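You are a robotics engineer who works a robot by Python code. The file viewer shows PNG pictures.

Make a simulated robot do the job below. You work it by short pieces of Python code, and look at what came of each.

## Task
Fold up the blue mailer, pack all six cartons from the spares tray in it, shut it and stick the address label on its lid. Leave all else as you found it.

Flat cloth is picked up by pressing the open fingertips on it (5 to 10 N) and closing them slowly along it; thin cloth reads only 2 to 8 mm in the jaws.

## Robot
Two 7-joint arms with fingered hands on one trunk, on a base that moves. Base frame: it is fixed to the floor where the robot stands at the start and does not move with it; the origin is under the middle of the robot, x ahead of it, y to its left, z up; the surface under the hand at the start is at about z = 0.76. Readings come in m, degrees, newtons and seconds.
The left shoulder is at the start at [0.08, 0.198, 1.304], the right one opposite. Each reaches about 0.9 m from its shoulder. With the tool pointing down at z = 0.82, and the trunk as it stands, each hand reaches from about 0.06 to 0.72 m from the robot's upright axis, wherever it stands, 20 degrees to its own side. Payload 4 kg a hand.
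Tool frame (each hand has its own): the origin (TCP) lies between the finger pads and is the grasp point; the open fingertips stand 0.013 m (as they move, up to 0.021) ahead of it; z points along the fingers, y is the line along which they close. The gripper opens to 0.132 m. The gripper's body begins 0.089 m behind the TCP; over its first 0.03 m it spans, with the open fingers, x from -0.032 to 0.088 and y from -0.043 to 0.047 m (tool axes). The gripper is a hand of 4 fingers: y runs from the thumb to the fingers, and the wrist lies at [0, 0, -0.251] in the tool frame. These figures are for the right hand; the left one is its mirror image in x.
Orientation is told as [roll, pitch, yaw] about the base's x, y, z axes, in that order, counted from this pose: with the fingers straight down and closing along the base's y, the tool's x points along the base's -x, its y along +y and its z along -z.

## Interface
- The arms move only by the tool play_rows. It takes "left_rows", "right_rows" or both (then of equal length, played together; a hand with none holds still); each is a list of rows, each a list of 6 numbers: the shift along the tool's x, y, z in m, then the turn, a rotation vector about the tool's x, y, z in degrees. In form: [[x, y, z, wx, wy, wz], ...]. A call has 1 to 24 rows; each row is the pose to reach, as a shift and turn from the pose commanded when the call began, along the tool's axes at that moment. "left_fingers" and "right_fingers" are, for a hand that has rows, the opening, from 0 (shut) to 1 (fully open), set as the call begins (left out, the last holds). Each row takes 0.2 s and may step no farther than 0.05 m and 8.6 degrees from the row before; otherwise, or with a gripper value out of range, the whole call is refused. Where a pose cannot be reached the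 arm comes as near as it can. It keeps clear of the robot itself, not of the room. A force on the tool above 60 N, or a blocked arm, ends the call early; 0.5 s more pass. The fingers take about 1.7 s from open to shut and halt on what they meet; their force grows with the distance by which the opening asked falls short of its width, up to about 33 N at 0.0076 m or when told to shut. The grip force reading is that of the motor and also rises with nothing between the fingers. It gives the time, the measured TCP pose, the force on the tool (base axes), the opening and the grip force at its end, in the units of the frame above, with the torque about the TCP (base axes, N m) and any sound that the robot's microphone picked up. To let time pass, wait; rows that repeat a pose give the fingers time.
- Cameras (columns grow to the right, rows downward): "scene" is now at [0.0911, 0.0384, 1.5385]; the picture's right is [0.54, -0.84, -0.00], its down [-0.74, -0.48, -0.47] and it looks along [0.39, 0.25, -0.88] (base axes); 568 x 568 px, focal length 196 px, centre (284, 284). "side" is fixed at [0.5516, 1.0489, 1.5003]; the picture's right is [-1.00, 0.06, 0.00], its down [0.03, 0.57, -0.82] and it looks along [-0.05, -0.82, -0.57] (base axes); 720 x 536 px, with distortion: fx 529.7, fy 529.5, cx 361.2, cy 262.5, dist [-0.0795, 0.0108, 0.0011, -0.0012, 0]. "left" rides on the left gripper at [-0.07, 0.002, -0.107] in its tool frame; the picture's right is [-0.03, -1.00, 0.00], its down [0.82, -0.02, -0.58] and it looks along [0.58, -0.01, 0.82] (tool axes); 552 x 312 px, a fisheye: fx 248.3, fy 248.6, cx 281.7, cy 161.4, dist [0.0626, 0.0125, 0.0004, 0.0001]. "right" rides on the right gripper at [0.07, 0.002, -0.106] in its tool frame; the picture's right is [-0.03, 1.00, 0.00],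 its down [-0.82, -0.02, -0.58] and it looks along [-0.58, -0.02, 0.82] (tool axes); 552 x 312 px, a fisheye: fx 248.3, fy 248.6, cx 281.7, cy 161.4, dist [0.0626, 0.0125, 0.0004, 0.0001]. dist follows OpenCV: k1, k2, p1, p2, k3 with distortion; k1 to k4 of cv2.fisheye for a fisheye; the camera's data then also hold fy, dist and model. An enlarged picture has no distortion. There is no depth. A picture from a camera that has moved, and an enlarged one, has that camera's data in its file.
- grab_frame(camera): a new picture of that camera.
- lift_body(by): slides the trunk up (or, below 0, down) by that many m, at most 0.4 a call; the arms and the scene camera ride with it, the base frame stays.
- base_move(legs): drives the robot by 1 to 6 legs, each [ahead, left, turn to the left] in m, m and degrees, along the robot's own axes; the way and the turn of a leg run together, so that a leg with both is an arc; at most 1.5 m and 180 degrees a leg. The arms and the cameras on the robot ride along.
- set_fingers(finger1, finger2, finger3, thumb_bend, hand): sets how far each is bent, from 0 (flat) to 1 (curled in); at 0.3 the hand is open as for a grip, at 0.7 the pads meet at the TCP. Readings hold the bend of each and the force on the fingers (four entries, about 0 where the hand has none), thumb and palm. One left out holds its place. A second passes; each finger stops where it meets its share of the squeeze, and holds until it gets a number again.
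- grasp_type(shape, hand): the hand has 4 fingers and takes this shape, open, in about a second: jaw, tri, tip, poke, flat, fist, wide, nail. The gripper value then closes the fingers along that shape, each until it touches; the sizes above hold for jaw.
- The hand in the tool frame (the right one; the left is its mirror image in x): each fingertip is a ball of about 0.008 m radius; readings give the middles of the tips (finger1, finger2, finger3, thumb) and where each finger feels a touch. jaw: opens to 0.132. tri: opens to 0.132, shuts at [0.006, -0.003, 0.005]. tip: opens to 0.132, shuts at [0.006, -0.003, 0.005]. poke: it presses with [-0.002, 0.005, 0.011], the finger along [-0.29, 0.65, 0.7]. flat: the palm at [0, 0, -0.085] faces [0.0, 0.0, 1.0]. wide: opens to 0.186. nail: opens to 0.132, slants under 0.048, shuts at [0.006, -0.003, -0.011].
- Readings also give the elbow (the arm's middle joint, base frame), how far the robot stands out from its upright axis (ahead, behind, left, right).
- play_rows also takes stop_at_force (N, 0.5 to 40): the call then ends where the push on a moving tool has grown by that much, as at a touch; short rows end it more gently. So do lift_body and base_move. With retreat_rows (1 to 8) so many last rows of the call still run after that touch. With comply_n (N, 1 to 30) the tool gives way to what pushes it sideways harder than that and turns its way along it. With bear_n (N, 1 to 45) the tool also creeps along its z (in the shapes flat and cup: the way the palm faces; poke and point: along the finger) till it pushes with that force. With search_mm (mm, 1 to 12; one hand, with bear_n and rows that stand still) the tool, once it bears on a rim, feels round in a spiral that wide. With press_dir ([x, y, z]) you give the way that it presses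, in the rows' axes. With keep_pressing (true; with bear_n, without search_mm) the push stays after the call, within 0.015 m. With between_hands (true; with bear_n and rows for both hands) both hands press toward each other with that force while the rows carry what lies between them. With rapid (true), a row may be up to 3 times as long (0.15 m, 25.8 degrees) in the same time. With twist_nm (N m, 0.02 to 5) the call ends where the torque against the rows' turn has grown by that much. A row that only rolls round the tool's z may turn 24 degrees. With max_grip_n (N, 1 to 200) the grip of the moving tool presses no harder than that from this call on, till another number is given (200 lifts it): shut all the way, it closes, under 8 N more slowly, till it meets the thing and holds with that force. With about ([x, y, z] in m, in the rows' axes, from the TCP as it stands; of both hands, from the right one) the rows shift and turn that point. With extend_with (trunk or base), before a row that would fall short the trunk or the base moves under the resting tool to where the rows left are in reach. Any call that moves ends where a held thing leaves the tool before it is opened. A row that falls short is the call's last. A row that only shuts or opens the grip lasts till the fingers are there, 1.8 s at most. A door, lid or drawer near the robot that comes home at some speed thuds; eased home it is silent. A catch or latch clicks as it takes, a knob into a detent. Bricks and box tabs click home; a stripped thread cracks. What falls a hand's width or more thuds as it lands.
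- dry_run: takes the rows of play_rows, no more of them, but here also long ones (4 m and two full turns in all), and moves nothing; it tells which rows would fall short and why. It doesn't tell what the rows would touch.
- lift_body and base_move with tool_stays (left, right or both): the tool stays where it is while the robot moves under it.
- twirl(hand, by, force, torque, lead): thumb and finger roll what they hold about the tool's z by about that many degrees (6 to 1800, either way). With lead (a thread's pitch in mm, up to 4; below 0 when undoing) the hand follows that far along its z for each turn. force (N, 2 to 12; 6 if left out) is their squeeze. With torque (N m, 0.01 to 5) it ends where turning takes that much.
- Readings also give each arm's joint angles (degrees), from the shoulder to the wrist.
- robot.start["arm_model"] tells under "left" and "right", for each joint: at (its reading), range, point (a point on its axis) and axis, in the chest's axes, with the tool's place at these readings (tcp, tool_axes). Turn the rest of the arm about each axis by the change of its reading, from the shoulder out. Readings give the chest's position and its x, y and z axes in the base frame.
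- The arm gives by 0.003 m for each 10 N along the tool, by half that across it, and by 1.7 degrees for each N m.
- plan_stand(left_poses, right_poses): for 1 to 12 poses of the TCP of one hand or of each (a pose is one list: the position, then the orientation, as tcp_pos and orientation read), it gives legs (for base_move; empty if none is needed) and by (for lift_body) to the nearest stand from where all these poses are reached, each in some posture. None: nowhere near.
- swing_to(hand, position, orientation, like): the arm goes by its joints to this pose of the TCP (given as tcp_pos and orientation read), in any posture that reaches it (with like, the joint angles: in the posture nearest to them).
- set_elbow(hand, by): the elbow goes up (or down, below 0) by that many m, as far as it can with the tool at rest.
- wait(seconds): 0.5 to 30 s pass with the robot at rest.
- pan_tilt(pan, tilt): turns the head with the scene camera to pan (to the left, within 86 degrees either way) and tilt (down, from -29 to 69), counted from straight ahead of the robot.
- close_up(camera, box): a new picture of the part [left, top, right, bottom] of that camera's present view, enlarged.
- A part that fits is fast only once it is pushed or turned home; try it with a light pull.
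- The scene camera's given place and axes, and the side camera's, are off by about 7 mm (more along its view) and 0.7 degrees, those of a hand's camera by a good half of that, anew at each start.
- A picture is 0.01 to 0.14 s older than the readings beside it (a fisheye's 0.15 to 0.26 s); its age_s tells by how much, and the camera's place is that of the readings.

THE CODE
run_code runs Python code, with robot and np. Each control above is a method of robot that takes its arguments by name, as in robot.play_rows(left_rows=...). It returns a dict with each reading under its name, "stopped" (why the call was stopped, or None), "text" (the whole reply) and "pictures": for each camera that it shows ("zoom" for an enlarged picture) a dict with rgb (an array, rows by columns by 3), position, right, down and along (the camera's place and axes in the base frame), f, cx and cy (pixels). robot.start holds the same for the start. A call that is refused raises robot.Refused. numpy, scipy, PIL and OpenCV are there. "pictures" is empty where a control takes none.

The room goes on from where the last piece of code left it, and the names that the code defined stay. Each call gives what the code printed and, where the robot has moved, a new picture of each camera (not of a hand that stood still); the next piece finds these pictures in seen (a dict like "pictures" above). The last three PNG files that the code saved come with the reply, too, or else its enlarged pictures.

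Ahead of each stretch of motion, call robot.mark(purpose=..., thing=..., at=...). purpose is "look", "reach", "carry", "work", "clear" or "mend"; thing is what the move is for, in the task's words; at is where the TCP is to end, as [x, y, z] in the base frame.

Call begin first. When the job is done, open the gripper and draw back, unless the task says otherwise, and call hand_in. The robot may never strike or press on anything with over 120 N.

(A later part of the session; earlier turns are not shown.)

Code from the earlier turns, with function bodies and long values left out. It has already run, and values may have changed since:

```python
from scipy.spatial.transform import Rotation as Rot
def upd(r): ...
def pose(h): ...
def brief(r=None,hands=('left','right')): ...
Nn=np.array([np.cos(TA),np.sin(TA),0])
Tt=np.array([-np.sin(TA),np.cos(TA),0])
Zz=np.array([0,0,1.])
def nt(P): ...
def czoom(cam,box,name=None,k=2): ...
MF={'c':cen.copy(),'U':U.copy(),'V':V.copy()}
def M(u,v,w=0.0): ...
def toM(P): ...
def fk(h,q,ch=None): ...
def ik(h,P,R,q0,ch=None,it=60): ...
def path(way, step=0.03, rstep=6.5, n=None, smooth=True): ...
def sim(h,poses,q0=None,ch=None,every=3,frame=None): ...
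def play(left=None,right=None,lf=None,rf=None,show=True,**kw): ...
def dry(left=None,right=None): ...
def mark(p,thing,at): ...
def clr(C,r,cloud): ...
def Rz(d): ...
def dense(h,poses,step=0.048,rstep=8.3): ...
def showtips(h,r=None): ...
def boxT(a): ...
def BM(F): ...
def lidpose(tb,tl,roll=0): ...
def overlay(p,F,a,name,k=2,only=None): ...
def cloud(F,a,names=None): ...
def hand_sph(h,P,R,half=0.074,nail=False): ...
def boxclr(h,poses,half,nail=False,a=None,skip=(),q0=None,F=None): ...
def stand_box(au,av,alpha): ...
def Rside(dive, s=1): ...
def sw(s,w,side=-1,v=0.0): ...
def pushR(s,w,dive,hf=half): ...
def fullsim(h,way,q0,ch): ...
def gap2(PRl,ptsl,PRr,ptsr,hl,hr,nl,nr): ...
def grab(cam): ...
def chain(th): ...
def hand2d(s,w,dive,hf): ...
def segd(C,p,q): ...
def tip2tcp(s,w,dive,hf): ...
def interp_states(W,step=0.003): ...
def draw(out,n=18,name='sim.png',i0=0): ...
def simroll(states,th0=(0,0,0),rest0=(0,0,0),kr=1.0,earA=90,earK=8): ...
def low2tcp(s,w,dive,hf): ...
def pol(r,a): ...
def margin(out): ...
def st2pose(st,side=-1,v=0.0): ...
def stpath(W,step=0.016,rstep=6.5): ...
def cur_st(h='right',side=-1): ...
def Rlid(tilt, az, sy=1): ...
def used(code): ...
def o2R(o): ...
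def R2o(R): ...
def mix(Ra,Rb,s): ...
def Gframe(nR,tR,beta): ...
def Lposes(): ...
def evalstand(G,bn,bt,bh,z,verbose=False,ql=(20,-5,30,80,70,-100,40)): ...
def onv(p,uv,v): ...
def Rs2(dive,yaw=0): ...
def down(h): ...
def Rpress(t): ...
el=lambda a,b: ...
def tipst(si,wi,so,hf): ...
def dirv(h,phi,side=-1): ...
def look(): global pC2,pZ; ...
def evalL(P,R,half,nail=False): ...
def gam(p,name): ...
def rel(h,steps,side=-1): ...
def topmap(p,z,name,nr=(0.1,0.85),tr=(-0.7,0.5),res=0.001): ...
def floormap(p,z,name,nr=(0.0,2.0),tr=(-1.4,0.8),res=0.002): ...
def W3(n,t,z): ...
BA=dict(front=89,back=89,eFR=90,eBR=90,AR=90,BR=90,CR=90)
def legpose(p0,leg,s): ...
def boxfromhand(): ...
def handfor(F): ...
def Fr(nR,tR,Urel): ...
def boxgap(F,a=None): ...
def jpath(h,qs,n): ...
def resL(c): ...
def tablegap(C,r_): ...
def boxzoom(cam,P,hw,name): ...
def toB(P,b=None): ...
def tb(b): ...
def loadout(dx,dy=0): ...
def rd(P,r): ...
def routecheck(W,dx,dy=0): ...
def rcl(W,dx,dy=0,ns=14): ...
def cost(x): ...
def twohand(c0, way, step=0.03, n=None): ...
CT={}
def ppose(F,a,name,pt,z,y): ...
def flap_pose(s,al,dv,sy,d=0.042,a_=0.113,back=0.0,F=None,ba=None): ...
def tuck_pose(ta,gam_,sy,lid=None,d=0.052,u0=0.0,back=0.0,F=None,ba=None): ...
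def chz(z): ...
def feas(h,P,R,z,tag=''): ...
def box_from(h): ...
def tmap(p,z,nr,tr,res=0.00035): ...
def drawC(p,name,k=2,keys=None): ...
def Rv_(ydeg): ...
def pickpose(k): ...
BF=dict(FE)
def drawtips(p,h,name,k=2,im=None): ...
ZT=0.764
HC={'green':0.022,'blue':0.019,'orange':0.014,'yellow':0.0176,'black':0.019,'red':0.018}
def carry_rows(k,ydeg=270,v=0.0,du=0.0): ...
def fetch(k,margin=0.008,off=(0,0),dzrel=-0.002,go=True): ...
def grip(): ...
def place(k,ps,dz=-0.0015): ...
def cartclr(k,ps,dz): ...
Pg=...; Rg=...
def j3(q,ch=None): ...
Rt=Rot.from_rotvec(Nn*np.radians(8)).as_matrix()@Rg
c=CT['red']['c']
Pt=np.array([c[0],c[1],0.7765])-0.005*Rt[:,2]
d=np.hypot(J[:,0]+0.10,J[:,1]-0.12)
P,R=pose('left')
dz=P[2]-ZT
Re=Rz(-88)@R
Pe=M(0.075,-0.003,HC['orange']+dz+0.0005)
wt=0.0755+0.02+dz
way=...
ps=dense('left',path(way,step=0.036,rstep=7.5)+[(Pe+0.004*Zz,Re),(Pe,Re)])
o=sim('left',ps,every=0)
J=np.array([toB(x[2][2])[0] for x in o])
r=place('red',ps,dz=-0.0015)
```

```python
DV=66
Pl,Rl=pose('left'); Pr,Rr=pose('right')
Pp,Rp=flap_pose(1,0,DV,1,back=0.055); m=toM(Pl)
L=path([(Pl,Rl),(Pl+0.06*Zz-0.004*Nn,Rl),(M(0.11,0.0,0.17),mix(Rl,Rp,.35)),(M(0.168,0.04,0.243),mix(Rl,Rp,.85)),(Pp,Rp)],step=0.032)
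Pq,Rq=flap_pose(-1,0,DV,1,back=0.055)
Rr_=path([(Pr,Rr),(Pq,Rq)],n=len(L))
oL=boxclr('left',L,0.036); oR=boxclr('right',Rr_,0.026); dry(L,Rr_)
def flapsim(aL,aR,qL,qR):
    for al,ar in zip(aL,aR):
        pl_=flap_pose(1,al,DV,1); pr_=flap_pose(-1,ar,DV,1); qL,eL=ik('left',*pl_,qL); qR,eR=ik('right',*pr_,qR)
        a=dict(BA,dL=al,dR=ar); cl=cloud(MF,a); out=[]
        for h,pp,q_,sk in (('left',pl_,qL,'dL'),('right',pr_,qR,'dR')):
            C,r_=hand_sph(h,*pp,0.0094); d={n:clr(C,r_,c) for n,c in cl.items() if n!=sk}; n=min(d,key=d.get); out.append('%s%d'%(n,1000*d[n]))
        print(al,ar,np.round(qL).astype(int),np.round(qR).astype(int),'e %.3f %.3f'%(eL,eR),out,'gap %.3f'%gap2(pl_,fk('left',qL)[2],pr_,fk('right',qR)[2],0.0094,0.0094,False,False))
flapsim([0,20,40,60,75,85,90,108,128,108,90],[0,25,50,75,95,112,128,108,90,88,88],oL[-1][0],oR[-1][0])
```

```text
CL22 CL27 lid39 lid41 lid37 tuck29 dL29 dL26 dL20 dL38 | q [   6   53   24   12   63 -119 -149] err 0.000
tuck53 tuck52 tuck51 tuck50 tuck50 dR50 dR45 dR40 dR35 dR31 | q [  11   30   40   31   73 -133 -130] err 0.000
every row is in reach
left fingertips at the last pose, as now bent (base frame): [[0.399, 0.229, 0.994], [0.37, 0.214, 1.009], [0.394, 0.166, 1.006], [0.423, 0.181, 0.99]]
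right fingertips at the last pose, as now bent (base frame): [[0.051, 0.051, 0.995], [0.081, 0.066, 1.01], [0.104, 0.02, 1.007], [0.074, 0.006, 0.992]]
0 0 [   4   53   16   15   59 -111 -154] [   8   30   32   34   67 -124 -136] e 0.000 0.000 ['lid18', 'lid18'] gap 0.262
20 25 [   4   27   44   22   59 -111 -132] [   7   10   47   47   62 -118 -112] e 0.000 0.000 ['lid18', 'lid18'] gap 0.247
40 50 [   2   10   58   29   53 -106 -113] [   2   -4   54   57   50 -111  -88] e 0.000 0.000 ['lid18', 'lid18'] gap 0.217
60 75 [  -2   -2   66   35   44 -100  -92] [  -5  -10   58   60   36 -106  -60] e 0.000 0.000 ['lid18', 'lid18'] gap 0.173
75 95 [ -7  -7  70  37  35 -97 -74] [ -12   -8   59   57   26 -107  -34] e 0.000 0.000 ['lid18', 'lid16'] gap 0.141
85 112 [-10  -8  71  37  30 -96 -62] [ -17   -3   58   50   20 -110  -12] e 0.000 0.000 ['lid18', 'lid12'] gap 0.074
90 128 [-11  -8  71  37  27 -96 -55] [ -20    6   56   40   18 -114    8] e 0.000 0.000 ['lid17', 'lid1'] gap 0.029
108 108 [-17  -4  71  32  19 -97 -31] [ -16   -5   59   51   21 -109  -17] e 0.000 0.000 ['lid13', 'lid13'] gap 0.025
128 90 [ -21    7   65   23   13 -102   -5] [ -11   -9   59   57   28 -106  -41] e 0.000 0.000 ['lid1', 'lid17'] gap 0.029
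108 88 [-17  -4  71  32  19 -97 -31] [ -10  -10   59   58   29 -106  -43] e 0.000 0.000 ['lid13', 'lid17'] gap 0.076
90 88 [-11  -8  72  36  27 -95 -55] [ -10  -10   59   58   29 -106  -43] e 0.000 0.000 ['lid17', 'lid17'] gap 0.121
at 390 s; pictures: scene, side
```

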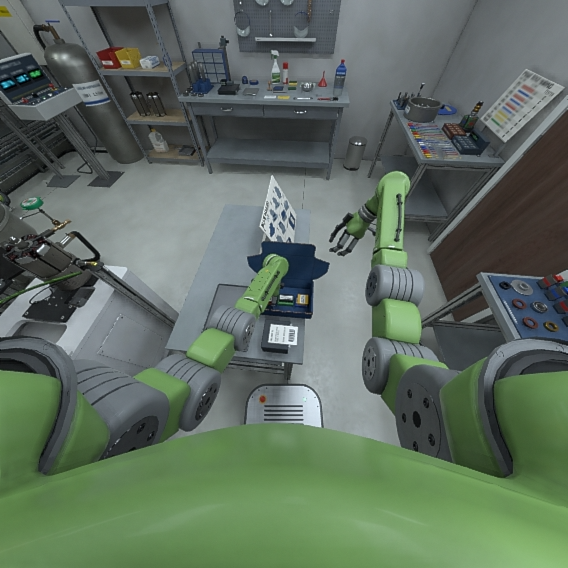

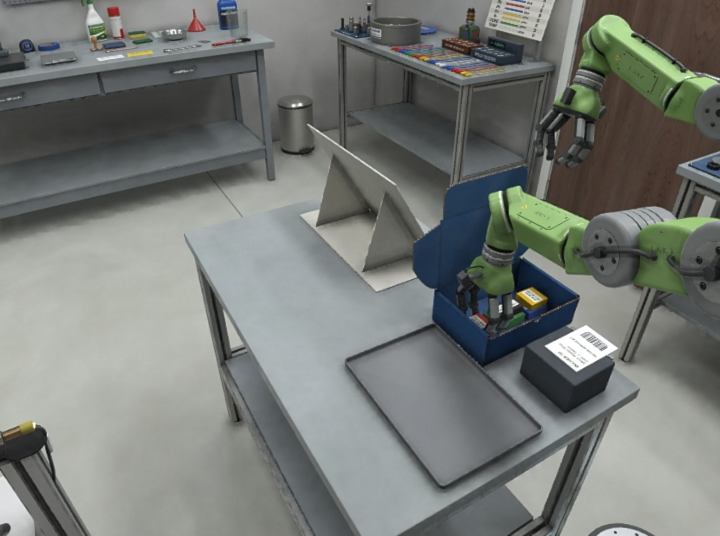

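```python
DV=60
def fpose(s,al,back=0.0): return flap_pose(s,al,DV,1,d=0.045,a_=0.112,back=back)
Pp,Rp=fpose(1,0,0.05); Pq,Rq=fpose(-1,0,0.05); up_=0.055*Zz
L=path([(Pl,Rl),(Pl+0.06*Zz-0.004*Nn,Rl),(M(0.11,0.0,0.19),mix(Rl,Rp,.35)),(M(0.172,0.045,0.275),mix(Rl,Rp,.85)),(Pp+up_,Rp)],step=0.036)
Rr_=path([(Pr,Rr),(Pq+up_,Rq)],n=len(L))
oL=boxclr('left',L,0.036); oR=boxclr('right',Rr_,0.026); dry(L,Rr_)
ch=chz(1.326); qL,qR=oL[-1][0],oR[-1][0]
for al,ar in zip([0,10,20,30,40,45,50,50,50],[0,25,50,75,95,112,127,108,90]):
    pl_=fpose(1,al); pr_=fpose(-1,ar); qL,eL=ik('left',*pl_,qL,ch); qR,eR=ik('right',*pr_,qR,ch)
    print(al,ar,np.round(qL).astype(int),np.round(qR).astype(int),'e %.3f %.3f'%(eL,eR),'gap %.3f'%gap2(pl_,fk('left',qL,ch)[2],pr_,fk('right',qR,ch)[2],0.0094,0.0094,False,False))
```

```text
CL23 CL29 lid40 lid42 tuck39 tuck31 tuck32 tuck37 tuck44 tuck59 | q [   9   55   26    9   73 -126 -146] err 0.000
tuck55 tuck55 tuck55 tuck55 tuck55 tuck55 tuck55 tuck55 tuck55 tuck55 | q [  14   31   47   25   84 -139 -126] err 0.000
every row is in reach
left fingertips at the last pose, as now bent (base frame): [[0.403, 0.232, 1.04], [0.376, 0.217, 1.058], [0.4, 0.169, 1.054], [0.427, 0.184, 1.036]]
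right fingertips at the last pose, as now bent (base frame): [[0.047, 0.05, 1.04], [0.075, 0.063, 1.058], [0.098, 0.018, 1.055], [0.069, 0.004, 1.037]]
0 0 [   6   51   24   13   70 -121 -148] [  11   29   41   30   78 -132 -130] e 0.000 0.000 gap 0.271
10 25 [   7   36   42   16   70 -120 -138] [  10    5   58   45   70 -123 -109] e 0.000 0.000 gap 0.259
20 50 [   7   24   53   20   69 -117 -129] [   5  -11   65   58   55 -112  -88] e 0.000 0.000 gap 0.245
30 75 [   6   14   62   24   65 -114 -120] [  -5  -18   69   63   36 -106  -60] e 0.000 0.000 gap 0.211
40 95 [   5    5   69   29   61 -110 -111] [ -14  -16   70   60   24 -108  -33] e 0.000 0.000 gap 0.181
45 112 [   4    1   71   32   58 -108 -107] [ -19   -9   69   51   17 -113  -10] e 0.000 0.000 gap 0.147
50 127 [   2   -3   74   34   55 -105 -102] [ -23    1   66   40   14 -118    9] e 0.000 0.000 gap 0.118
50 108 [   2   -3   74   34   55 -105 -102] [ -18  -11   70   53   18 -111  -16] e 0.000 0.000 gap 0.149
50 90 [   2   -3   74   34   55 -105 -102] [ -12  -17   70   60   26 -107  -40] e 0.000 0.000 gap 0.175
at 390 s; pictures: scene, side
```

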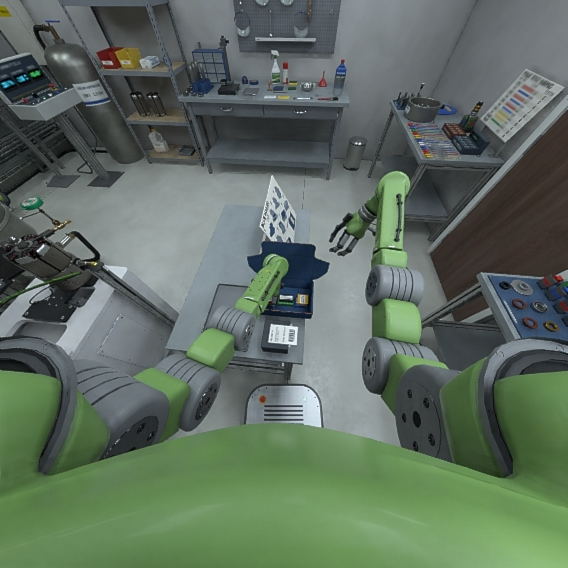

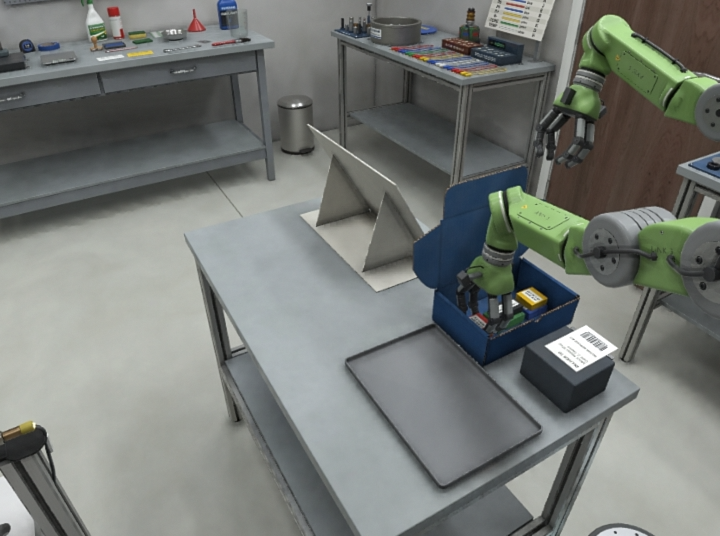

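```python
mark('clear','red carton',L[2][0]); r=play(left=[(Pl,Rl)],lf=0.057/0.186,show=False); print(r['left_opening'],r['left_finger forces'])
if max(r['left_finger forces'])<1:
    mark('reach','mailer dust flaps',fpose(1,0)[0]); r=play(left=L,right=Rr_,show=False); print(r['stopped'])
    if not r['stopped']:
        dz=0.5*((Pp[2]-pose('left')[0][2])+(Pq[2]-pose('right')[0][2])); print(dz)
        r=upd(robot.lift_body(by=float(dz))); brief(r); showtips('left'); showtips('right')
        print(toM(pose('left')[0])-toM(Pp),toM(pose('right')[0])-toM(Pq))
p2=czoom('scene',[225,225,345,345]); overlay(p2,BF,BA,'c.png',only=['base','front','back','lid','tuck','dL','dR'])
```

```text
0.0565 [0.1, 0.1, 0.0, 0.0, 0.1, 0.0]
None
-0.05580552241725423
t 394.8 stopped: None | base [-0.096, 0.6703, -57.6] chest z 1.3091
  left [0.4031, 0.2004, 0.9975] [3.9, 29.9, 28.7] F [0.5, -0.6, -0.3] open 0.0558 grip 0.0 ff [0.0, 0.0, 0.0, 0.0, 0.0, 0.0] elbow [0.3165, 0.4764, 1.2293] q [8.6, 53.2, 31.2, 10.2, 76.5, -130.7, -141.3]
  right [0.0698, 0.0321, 0.9963] [3.7, -29.8, 24.9] F [-0.3, 0.0, -0.4] open 0.0363 grip 0.0 ff [0.0, 0.0, 0.0, 0.1, 0.0, 0.1] elbow [-0.1375, 0.2571, 1.1832] q [13.8, 29.4, 54.0, 20.0, 83.7, -138.6, -125.8]
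  tips [[0.1999, 0.0604, 0.2223], [0.1685, 0.0607, 0.2396], [0.169, 0.1342, 0.2371], [0.1989, 0.1323, 0.2183]] F(uvw) [ 0.2  0.8 -0.3] ff [0.0, 0.0, 0.0, 0.0, 0.0, 0.0]
  tips [[-0.199, 0.0709, 0.2205], [-0.1688, 0.0717, 0.2394], [-0.1688, 0.123, 0.2365], [-0.1992, 0.122, 0.2181]] F(uvw) [-0.3 -0.1 -0.4] ff [0.0, 0.0, 0.0, 0.1, 0.0, 0.1]
[ 0.0006572  -0.00098302  0.00095552] [ 0.00027566 -0.00103832 -0.00024448]
at 395 s; pictures: scene, right, left, side, c.png
```

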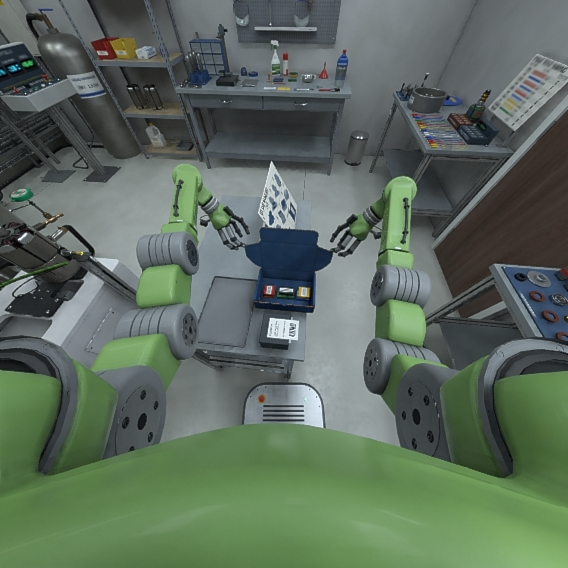

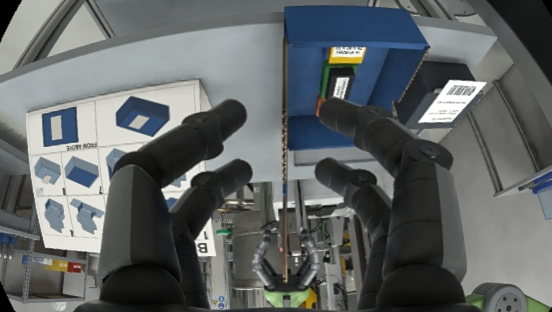

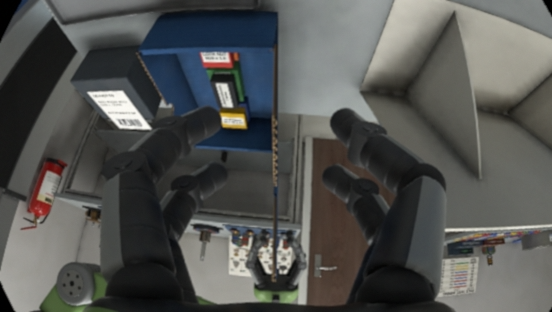

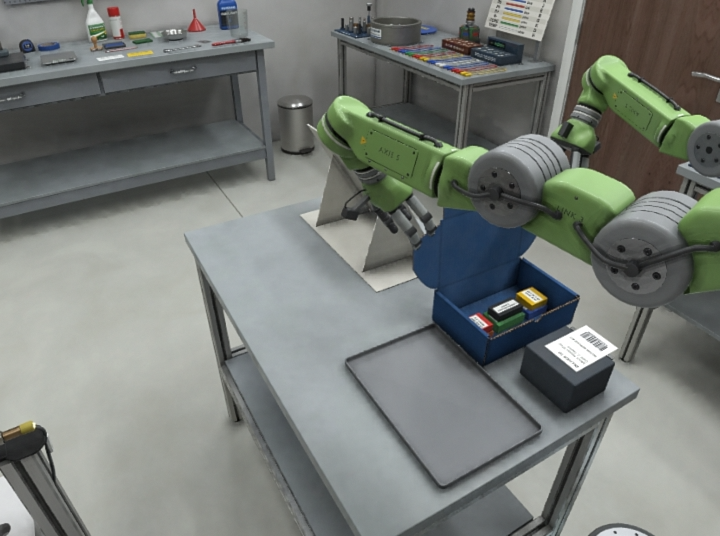

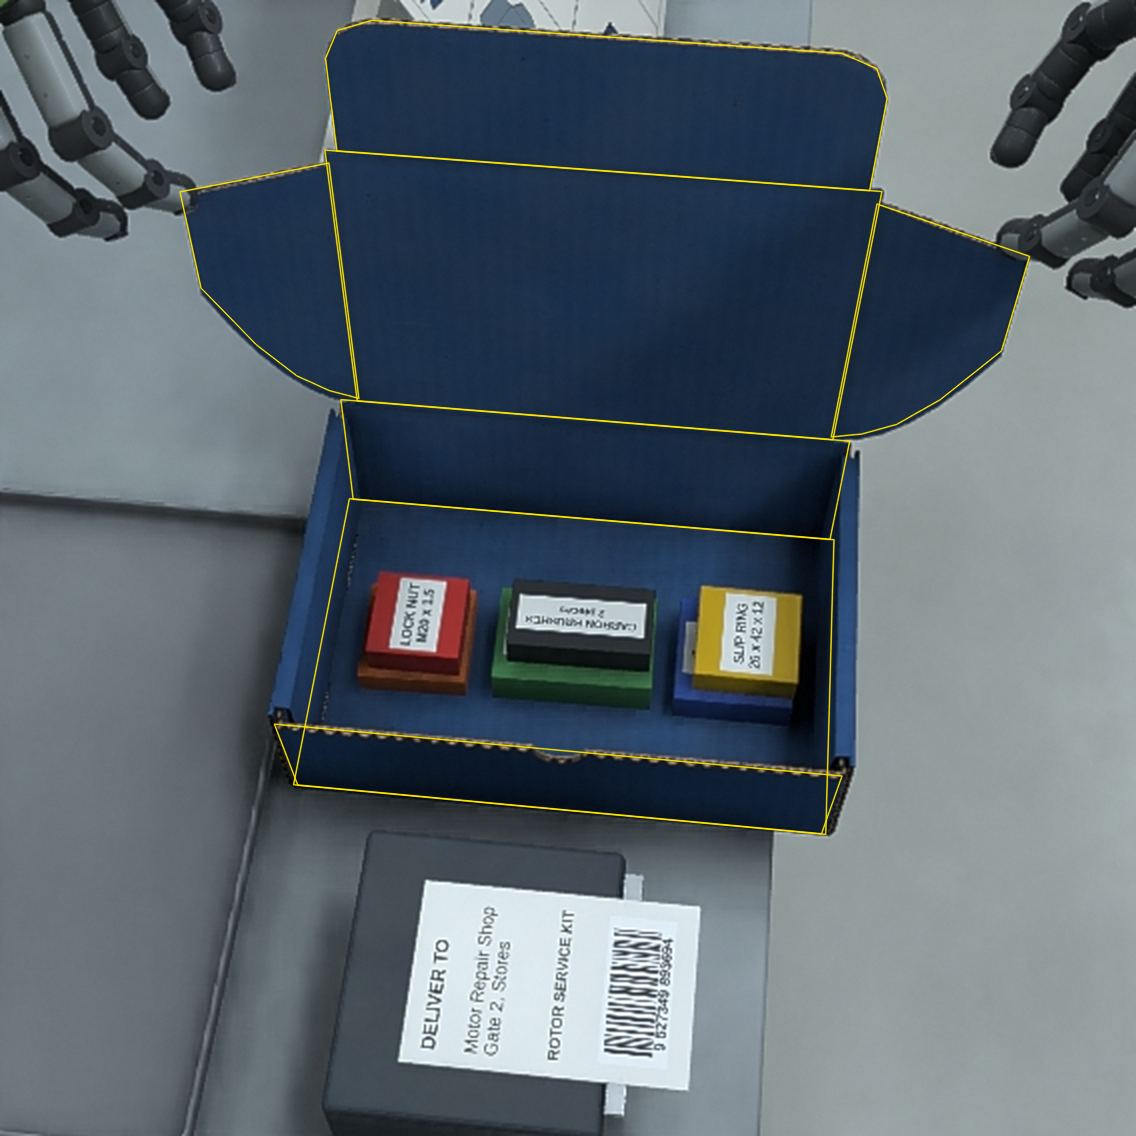

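```python
L=path([pose('left'),fpose(1,0)],n=3); Rr_=path([pose('right'),fpose(-1,0)],n=3)
r=play(left=L,right=Rr_,lf=0.11,rf=0.11,show=False); print(r['stopped'],toM(pose('left')[0])-toM(L[-1][0]),toM(pose('right')[0])-toM(Rr_[-1][0]),r['left_finger forces'],r['right_finger forces'])
r=play(left=[pose('left')],right=[pose('right')],lf=0,rf=0,max_grip_n=15); showtips('left'); showtips('right')
p2=czoom('scene',[225,205,345,325]); overlay(p2,BF,BA,'c.png',only=['base','front','back','lid','tuck','dL','dR'])
```

```text
None [-0.0008101  -0.00031087 -0.0001222 ] [-0.00039649  0.00176517  0.0001778 ] [0.0, 0.1, 0.1, 0.0, 0.0, 0.0] [0.1, 0.1, 0.1, 0.0, 0.0, 0.0]
t 398.6 stopped: None | base [-0.096, 0.6703, -57.6] chest z 1.3038
  left [0.3788, 0.1899, 0.9541] [4.0, 29.9, 28.7] F [-2.1, -1.0, 0.2] open 0.0 grip 14.7 ff [12.9, 13.1, 12.4, 0.0, 13.4, 0.0] elbow [0.3015, 0.4769, 1.1915] q [6.2, 48.6, 29.9, 14.6, 74.1, -126.8, -142.4]
  right [0.0904, 0.0442, 0.9538] [4.4, -30.1, 24.5] F [1.7, 0.9, -0.1] open 0.0 grip 15.4 ff [13.3, 13.0, 13.1, 0.1, 13.2, 0.0] elbow [-0.1283, 0.2628, 1.1522] q [11.5, 27.4, 49.8, 23.5, 80.1, -133.2, -128.7]
  TEXT: left joints allow a turn about the tool's z of: [40.0, -320.0] | right joints allow a turn about the tool's z of: [310.0, -60.0] | stops so far: 6
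  tips [[0.1735, 0.0879, 0.178], [0.1421, 0.0903, 0.1955], [0.1426, 0.1038, 0.1949], [0.1733, 0.102, 0.1773]] F(uvw) [-2.3 -0.1  0.2] ff [12.9, 13.1, 12.4, 0.0, 13.4, 0.0]
  touch [[-0.0179, 0.0012, 0.0049], [0.018, 0.0013, 0.0042], [0.018, -0.002, 0.0043], [-0.0174, -0.0013, 0.005]]
  tips [[-0.1755, 0.0886, 0.1783], [-0.1442, 0.0904, 0.1948], [-0.1445, 0.1031, 0.1949], [-0.1758, 0.1013, 0.1765]] F(uvw) [ 1.9 -0.  -0.1] ff [13.3, 13.0, 13.1, 0.1, 13.2, 0.0]
  touch [[0.0174, 0.0022, 0.0051], [-0.0185, 0.001, 0.0055], [-0.0182, -0.0031, 0.0045], [0.0181, -0.0009, 0.0049]]
at 399 s; pictures: scene, right, left, side, c.png
```

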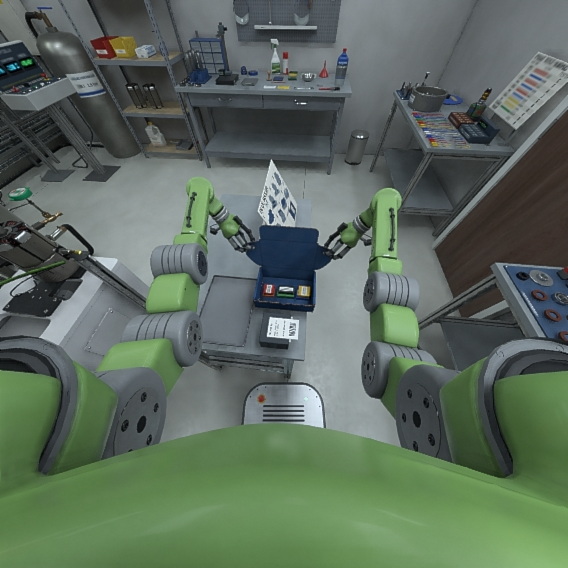

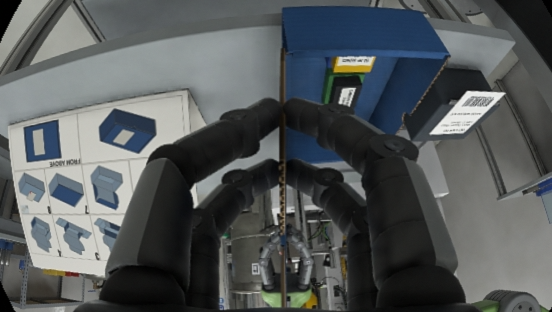

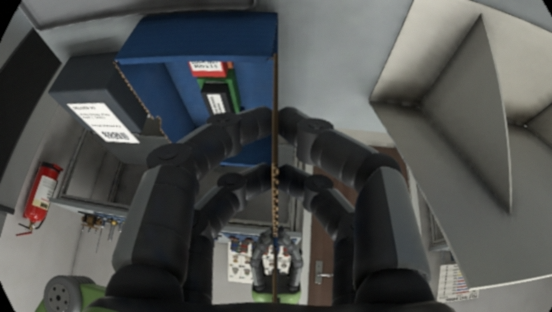

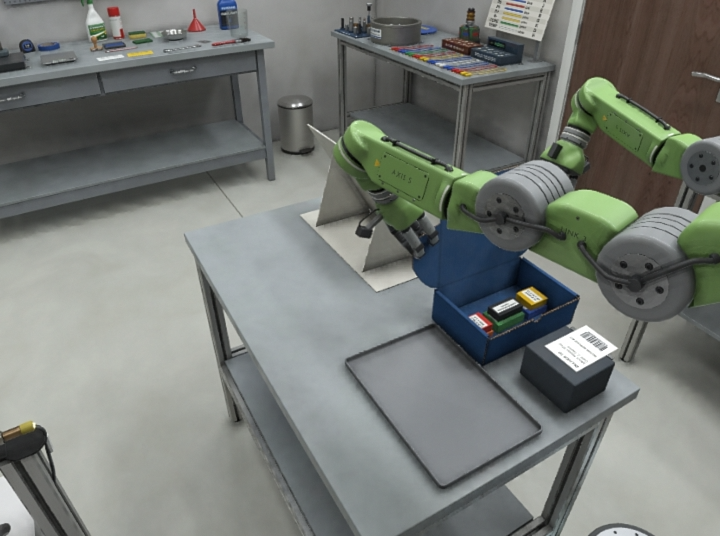

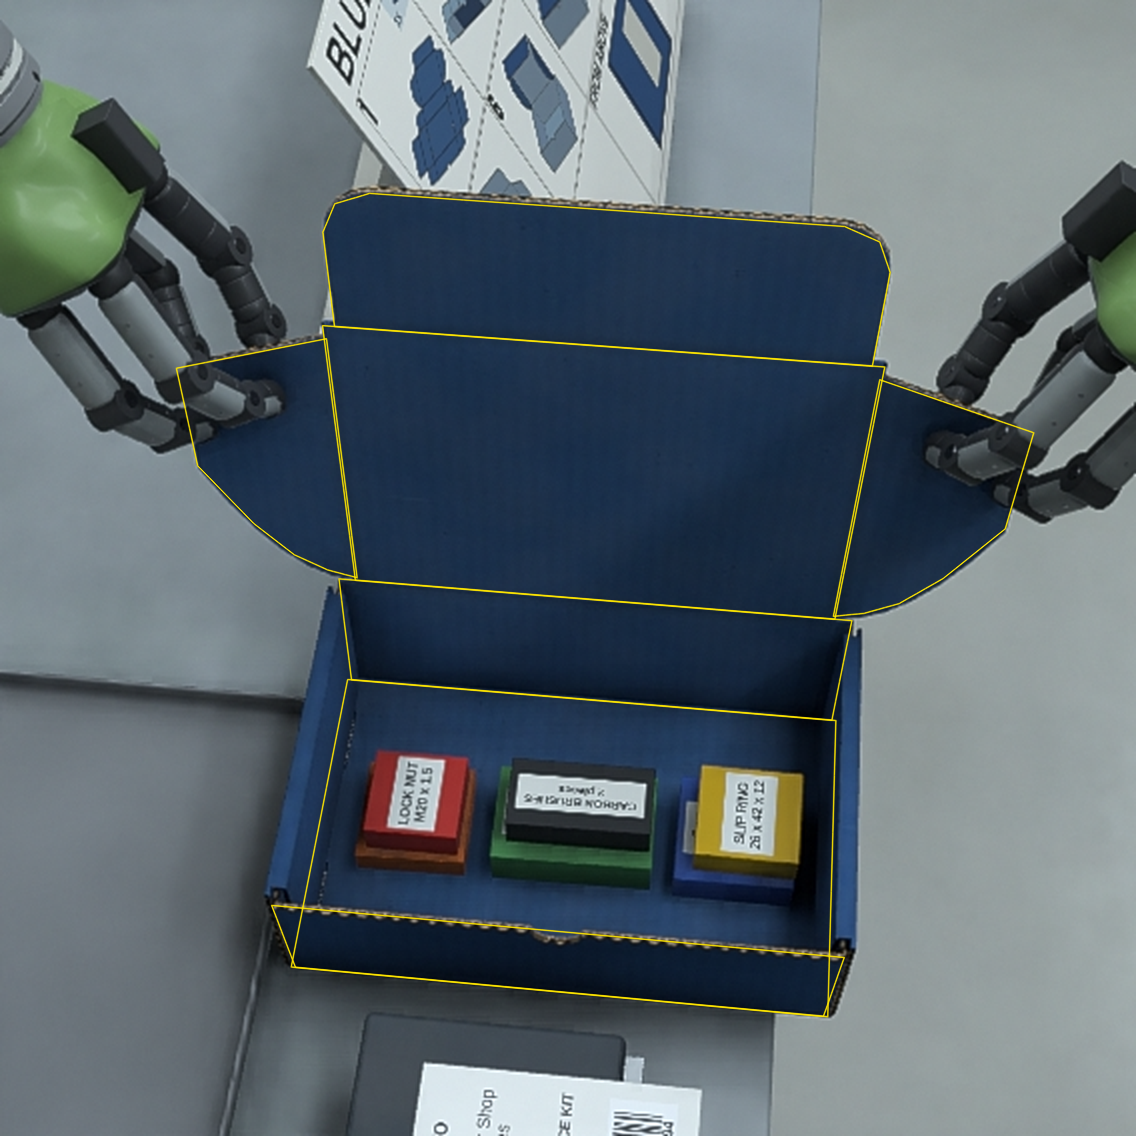

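```python
def pframe(name,a,F=None):
    F=F or MF; T=boxT(a)[name]; return F['c']+BM(F)@T[:3,3], BM(F)@T[:3,:3]
def attach(h,name,a):
    c,Q=pframe(name,a); P,R=pose(h); return (Q.T@(P-c),Q.T@R)
def follow(att,name,a):
    c,Q=pframe(name,a); return (c+Q@att[0],Q@att[1])
AT={'left':attach('left','dL',BA),'right':attach('right','dR',BA)}
aR=np.linspace(0,126,17)[1:]; aL=np.linspace(0,52,17)[1:]
L=[follow(AT['left'],'dL',dict(BA,dL=a)) for a in aL]; Rr_=[follow(AT['right'],'dR',dict(BA,dR=a)) for a in aR]
dry(L,Rr_)
mark('work','mailer dust flaps',Rr_[-1][0]); r=play(left=L,right=Rr_); showtips('left'); showtips('right'); print(r['left_ft_torque'],r['right_ft_torque'])
p2=czoom('scene',[225,205,345,325]); overlay(p2,BF,dict(BA,dL=52,dR=126),'c.png',only=['base','front','back','lid','tuck','dL','dR'])
```

```text
every row is in reach
left fingertips at the last pose, as now bent (base frame): [[0.341, 0.23, 0.943], [0.336, 0.198, 0.96], [0.349, 0.196, 0.959], [0.353, 0.228, 0.943]]
right fingertips at the last pose, as now bent (base frame): [[0.151, 0.127, 0.943], [0.145, 0.096, 0.959], [0.132, 0.098, 0.96], [0.138, 0.129, 0.943]]
t 402.2 stopped: None | base [-0.096, 0.6703, -57.6] chest z 1.3023
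  left [0.3458, 0.2162, 0.955] [2.4, 27.0, 79.6] F [2.0, 1.7, -1.7] open 0.0 grip 15.2 ff [12.1, 13.5, 12.7, 0.0, 14.6, 0.0] elbow [0.2084, 0.5767, 1.1078] q [1.8, -2.9, 71.3, 42.4, 57.3, -112.7, -94.1]
  right [0.1424, 0.115, 0.9553] [-2.0, -27.5, -98.2] F [-2.4, -2.3, -0.8] open 0.0 grip 15.6 ff [12.5, 12.9, 13.1, 0.0, 14.5, 0.0] elbow [-0.0838, 0.4031, 1.1251] q [-22.6, -2.4, 76.2, 33.9, 14.2, -117.9, 8.4]
  TEXT: left joints allow a turn about the tool's z of: [90.0, -270.0] | right joints allow a turn about the tool's z of: [160.0, -180.0] | stops so far: 6
  tips [[0.1475, 0.0423, 0.1789], [0.1267, 0.0687, 0.1956], [0.1372, 0.0766, 0.1952], [0.1569, 0.051, 0.1784]] F(uvw) [ 2.6 -0.6 -1.7] ff [12.1, 13.5, 12.7, 0.0, 14.6, 0.0]
  touch [[-0.0181, 0.0015, 0.0053], [0.0177, 0.0007, 0.0054], [0.0183, -0.0023, 0.0045], [-0.0185, -0.002, 0.0052]]
  tips [[-0.0712, 0.049, 0.18], [-0.0889, 0.075, 0.1953], [-0.0997, 0.0675, 0.1962], [-0.0828, 0.0412, 0.1799]] F(uvw) [-3.2  1.  -0.8] ff [12.5, 12.9, 13.1, 0.0, 14.5, 0.0]
  touch [[0.0172, 0.0013, 0.0047], [-0.0178, 0.0015, 0.0056], [-0.0175, -0.0008, 0.0053], [0.0178, -0.0017, 0.0055]]
[0.03, -0.02, -0.1] [0.03, 0.07, 0.01]
at 402 s; pictures: scene, right, left, side, c.png
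```

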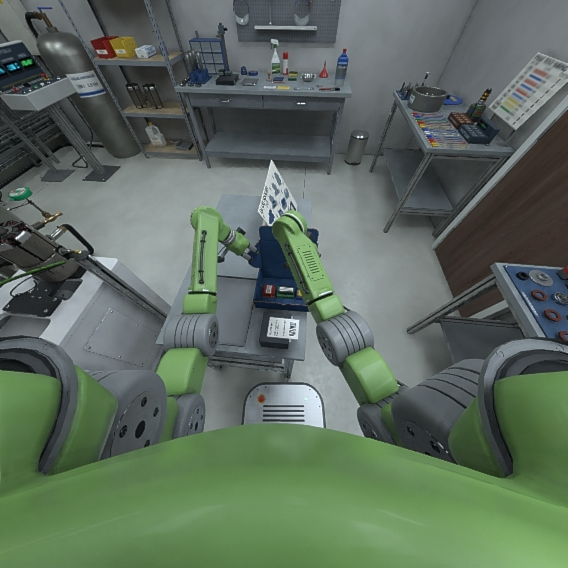

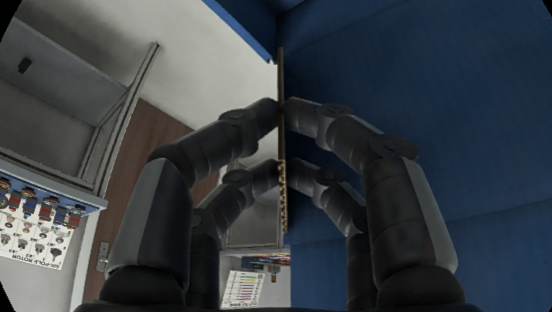

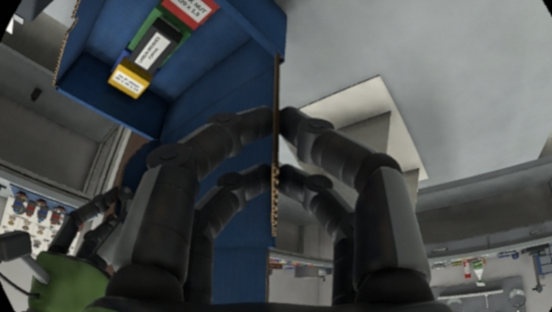

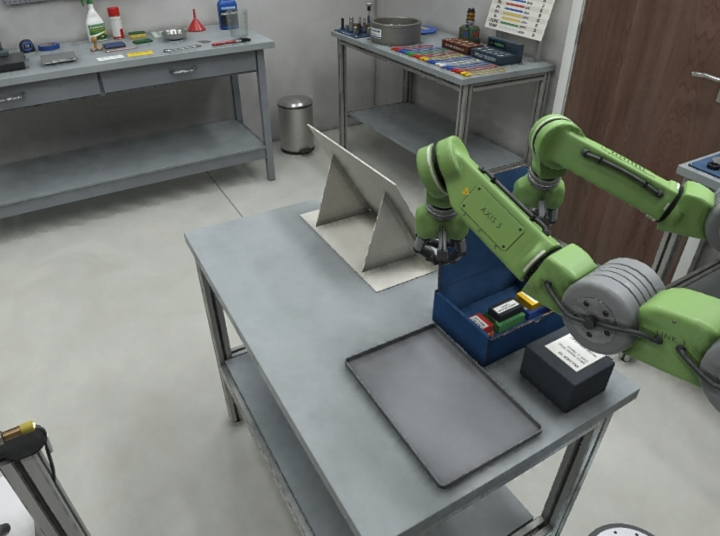

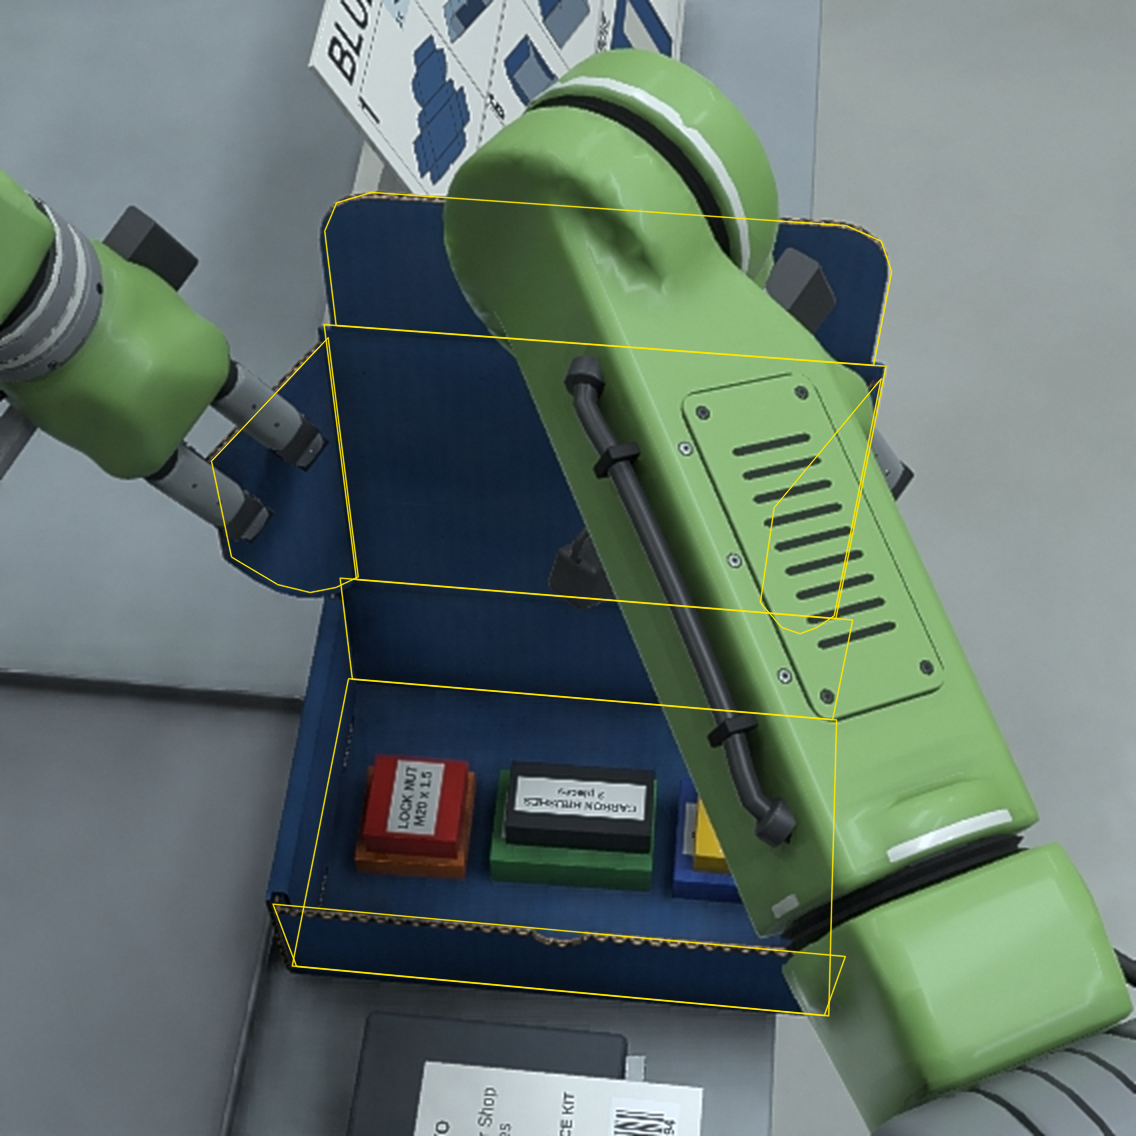

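```python
Rr_=[follow(AT['right'],'dR',dict(BA,dR=a)) for a in np.linspace(126,86,6)[1:]]
r=play(right=Rr_,rf=0.16); showtips('right')
pr=czoom('right',[160,20,400,260],'a.png')
overlay(pr,BF,dict(BA,dL=52,dR=86),'b.png',only=['dR','AR','CR'])
p3=czoom('side',[420,150,620,350]); overlay(p3,BF,dict(BA,dL=52,dR=86),'c.png',only=['base','front','back','lid','tuck','dL','dR'])
```

```text
t 404.4 stopped: None | base [-0.096, 0.6703, -57.6] chest z 1.3021
  left [0.3453, 0.2163, 0.9555] [2.4, 27.0, 79.5] F [1.3, 1.0, -1.8] open 0.0 grip 14.9 ff [12.7, 13.4, 12.0, 0.1, 14.8, 0.1] elbow [0.2075, 0.5762, 1.108] q [1.8, -2.6, 71.2, 42.2, 57.4, -112.8, -94.2]
  right [0.1084, 0.1085, 0.9576] [0.7, -26.8, -59.9] F [-0.2, -0.9, -0.2] open 0.0298 grip 0.1 ff [0.1, 0.0, 0.1, 0.0, 0.1, 0.1] elbow [-0.1489, 0.424, 1.0943] q [-9.7, -22.1, 81.4, 54.4, 28.7, -105.6, -45.6]
  TEXT: right joints allow a turn about the tool's z of: [220.0, -130.0] | stops so far: 6
  tips [[-0.0948, 0.0319, 0.1817], [-0.0936, 0.0636, 0.1983], [-0.1391, 0.0673, 0.1977], [-0.1404, 0.0347, 0.1811]] F(uvw) [-0.6  0.7 -0.2] ff [0.1, 0.0, 0.1, 0.0, 0.1, 0.1]
at 404 s; pictures: scene, right, side, a.png, b.png, c.png
```

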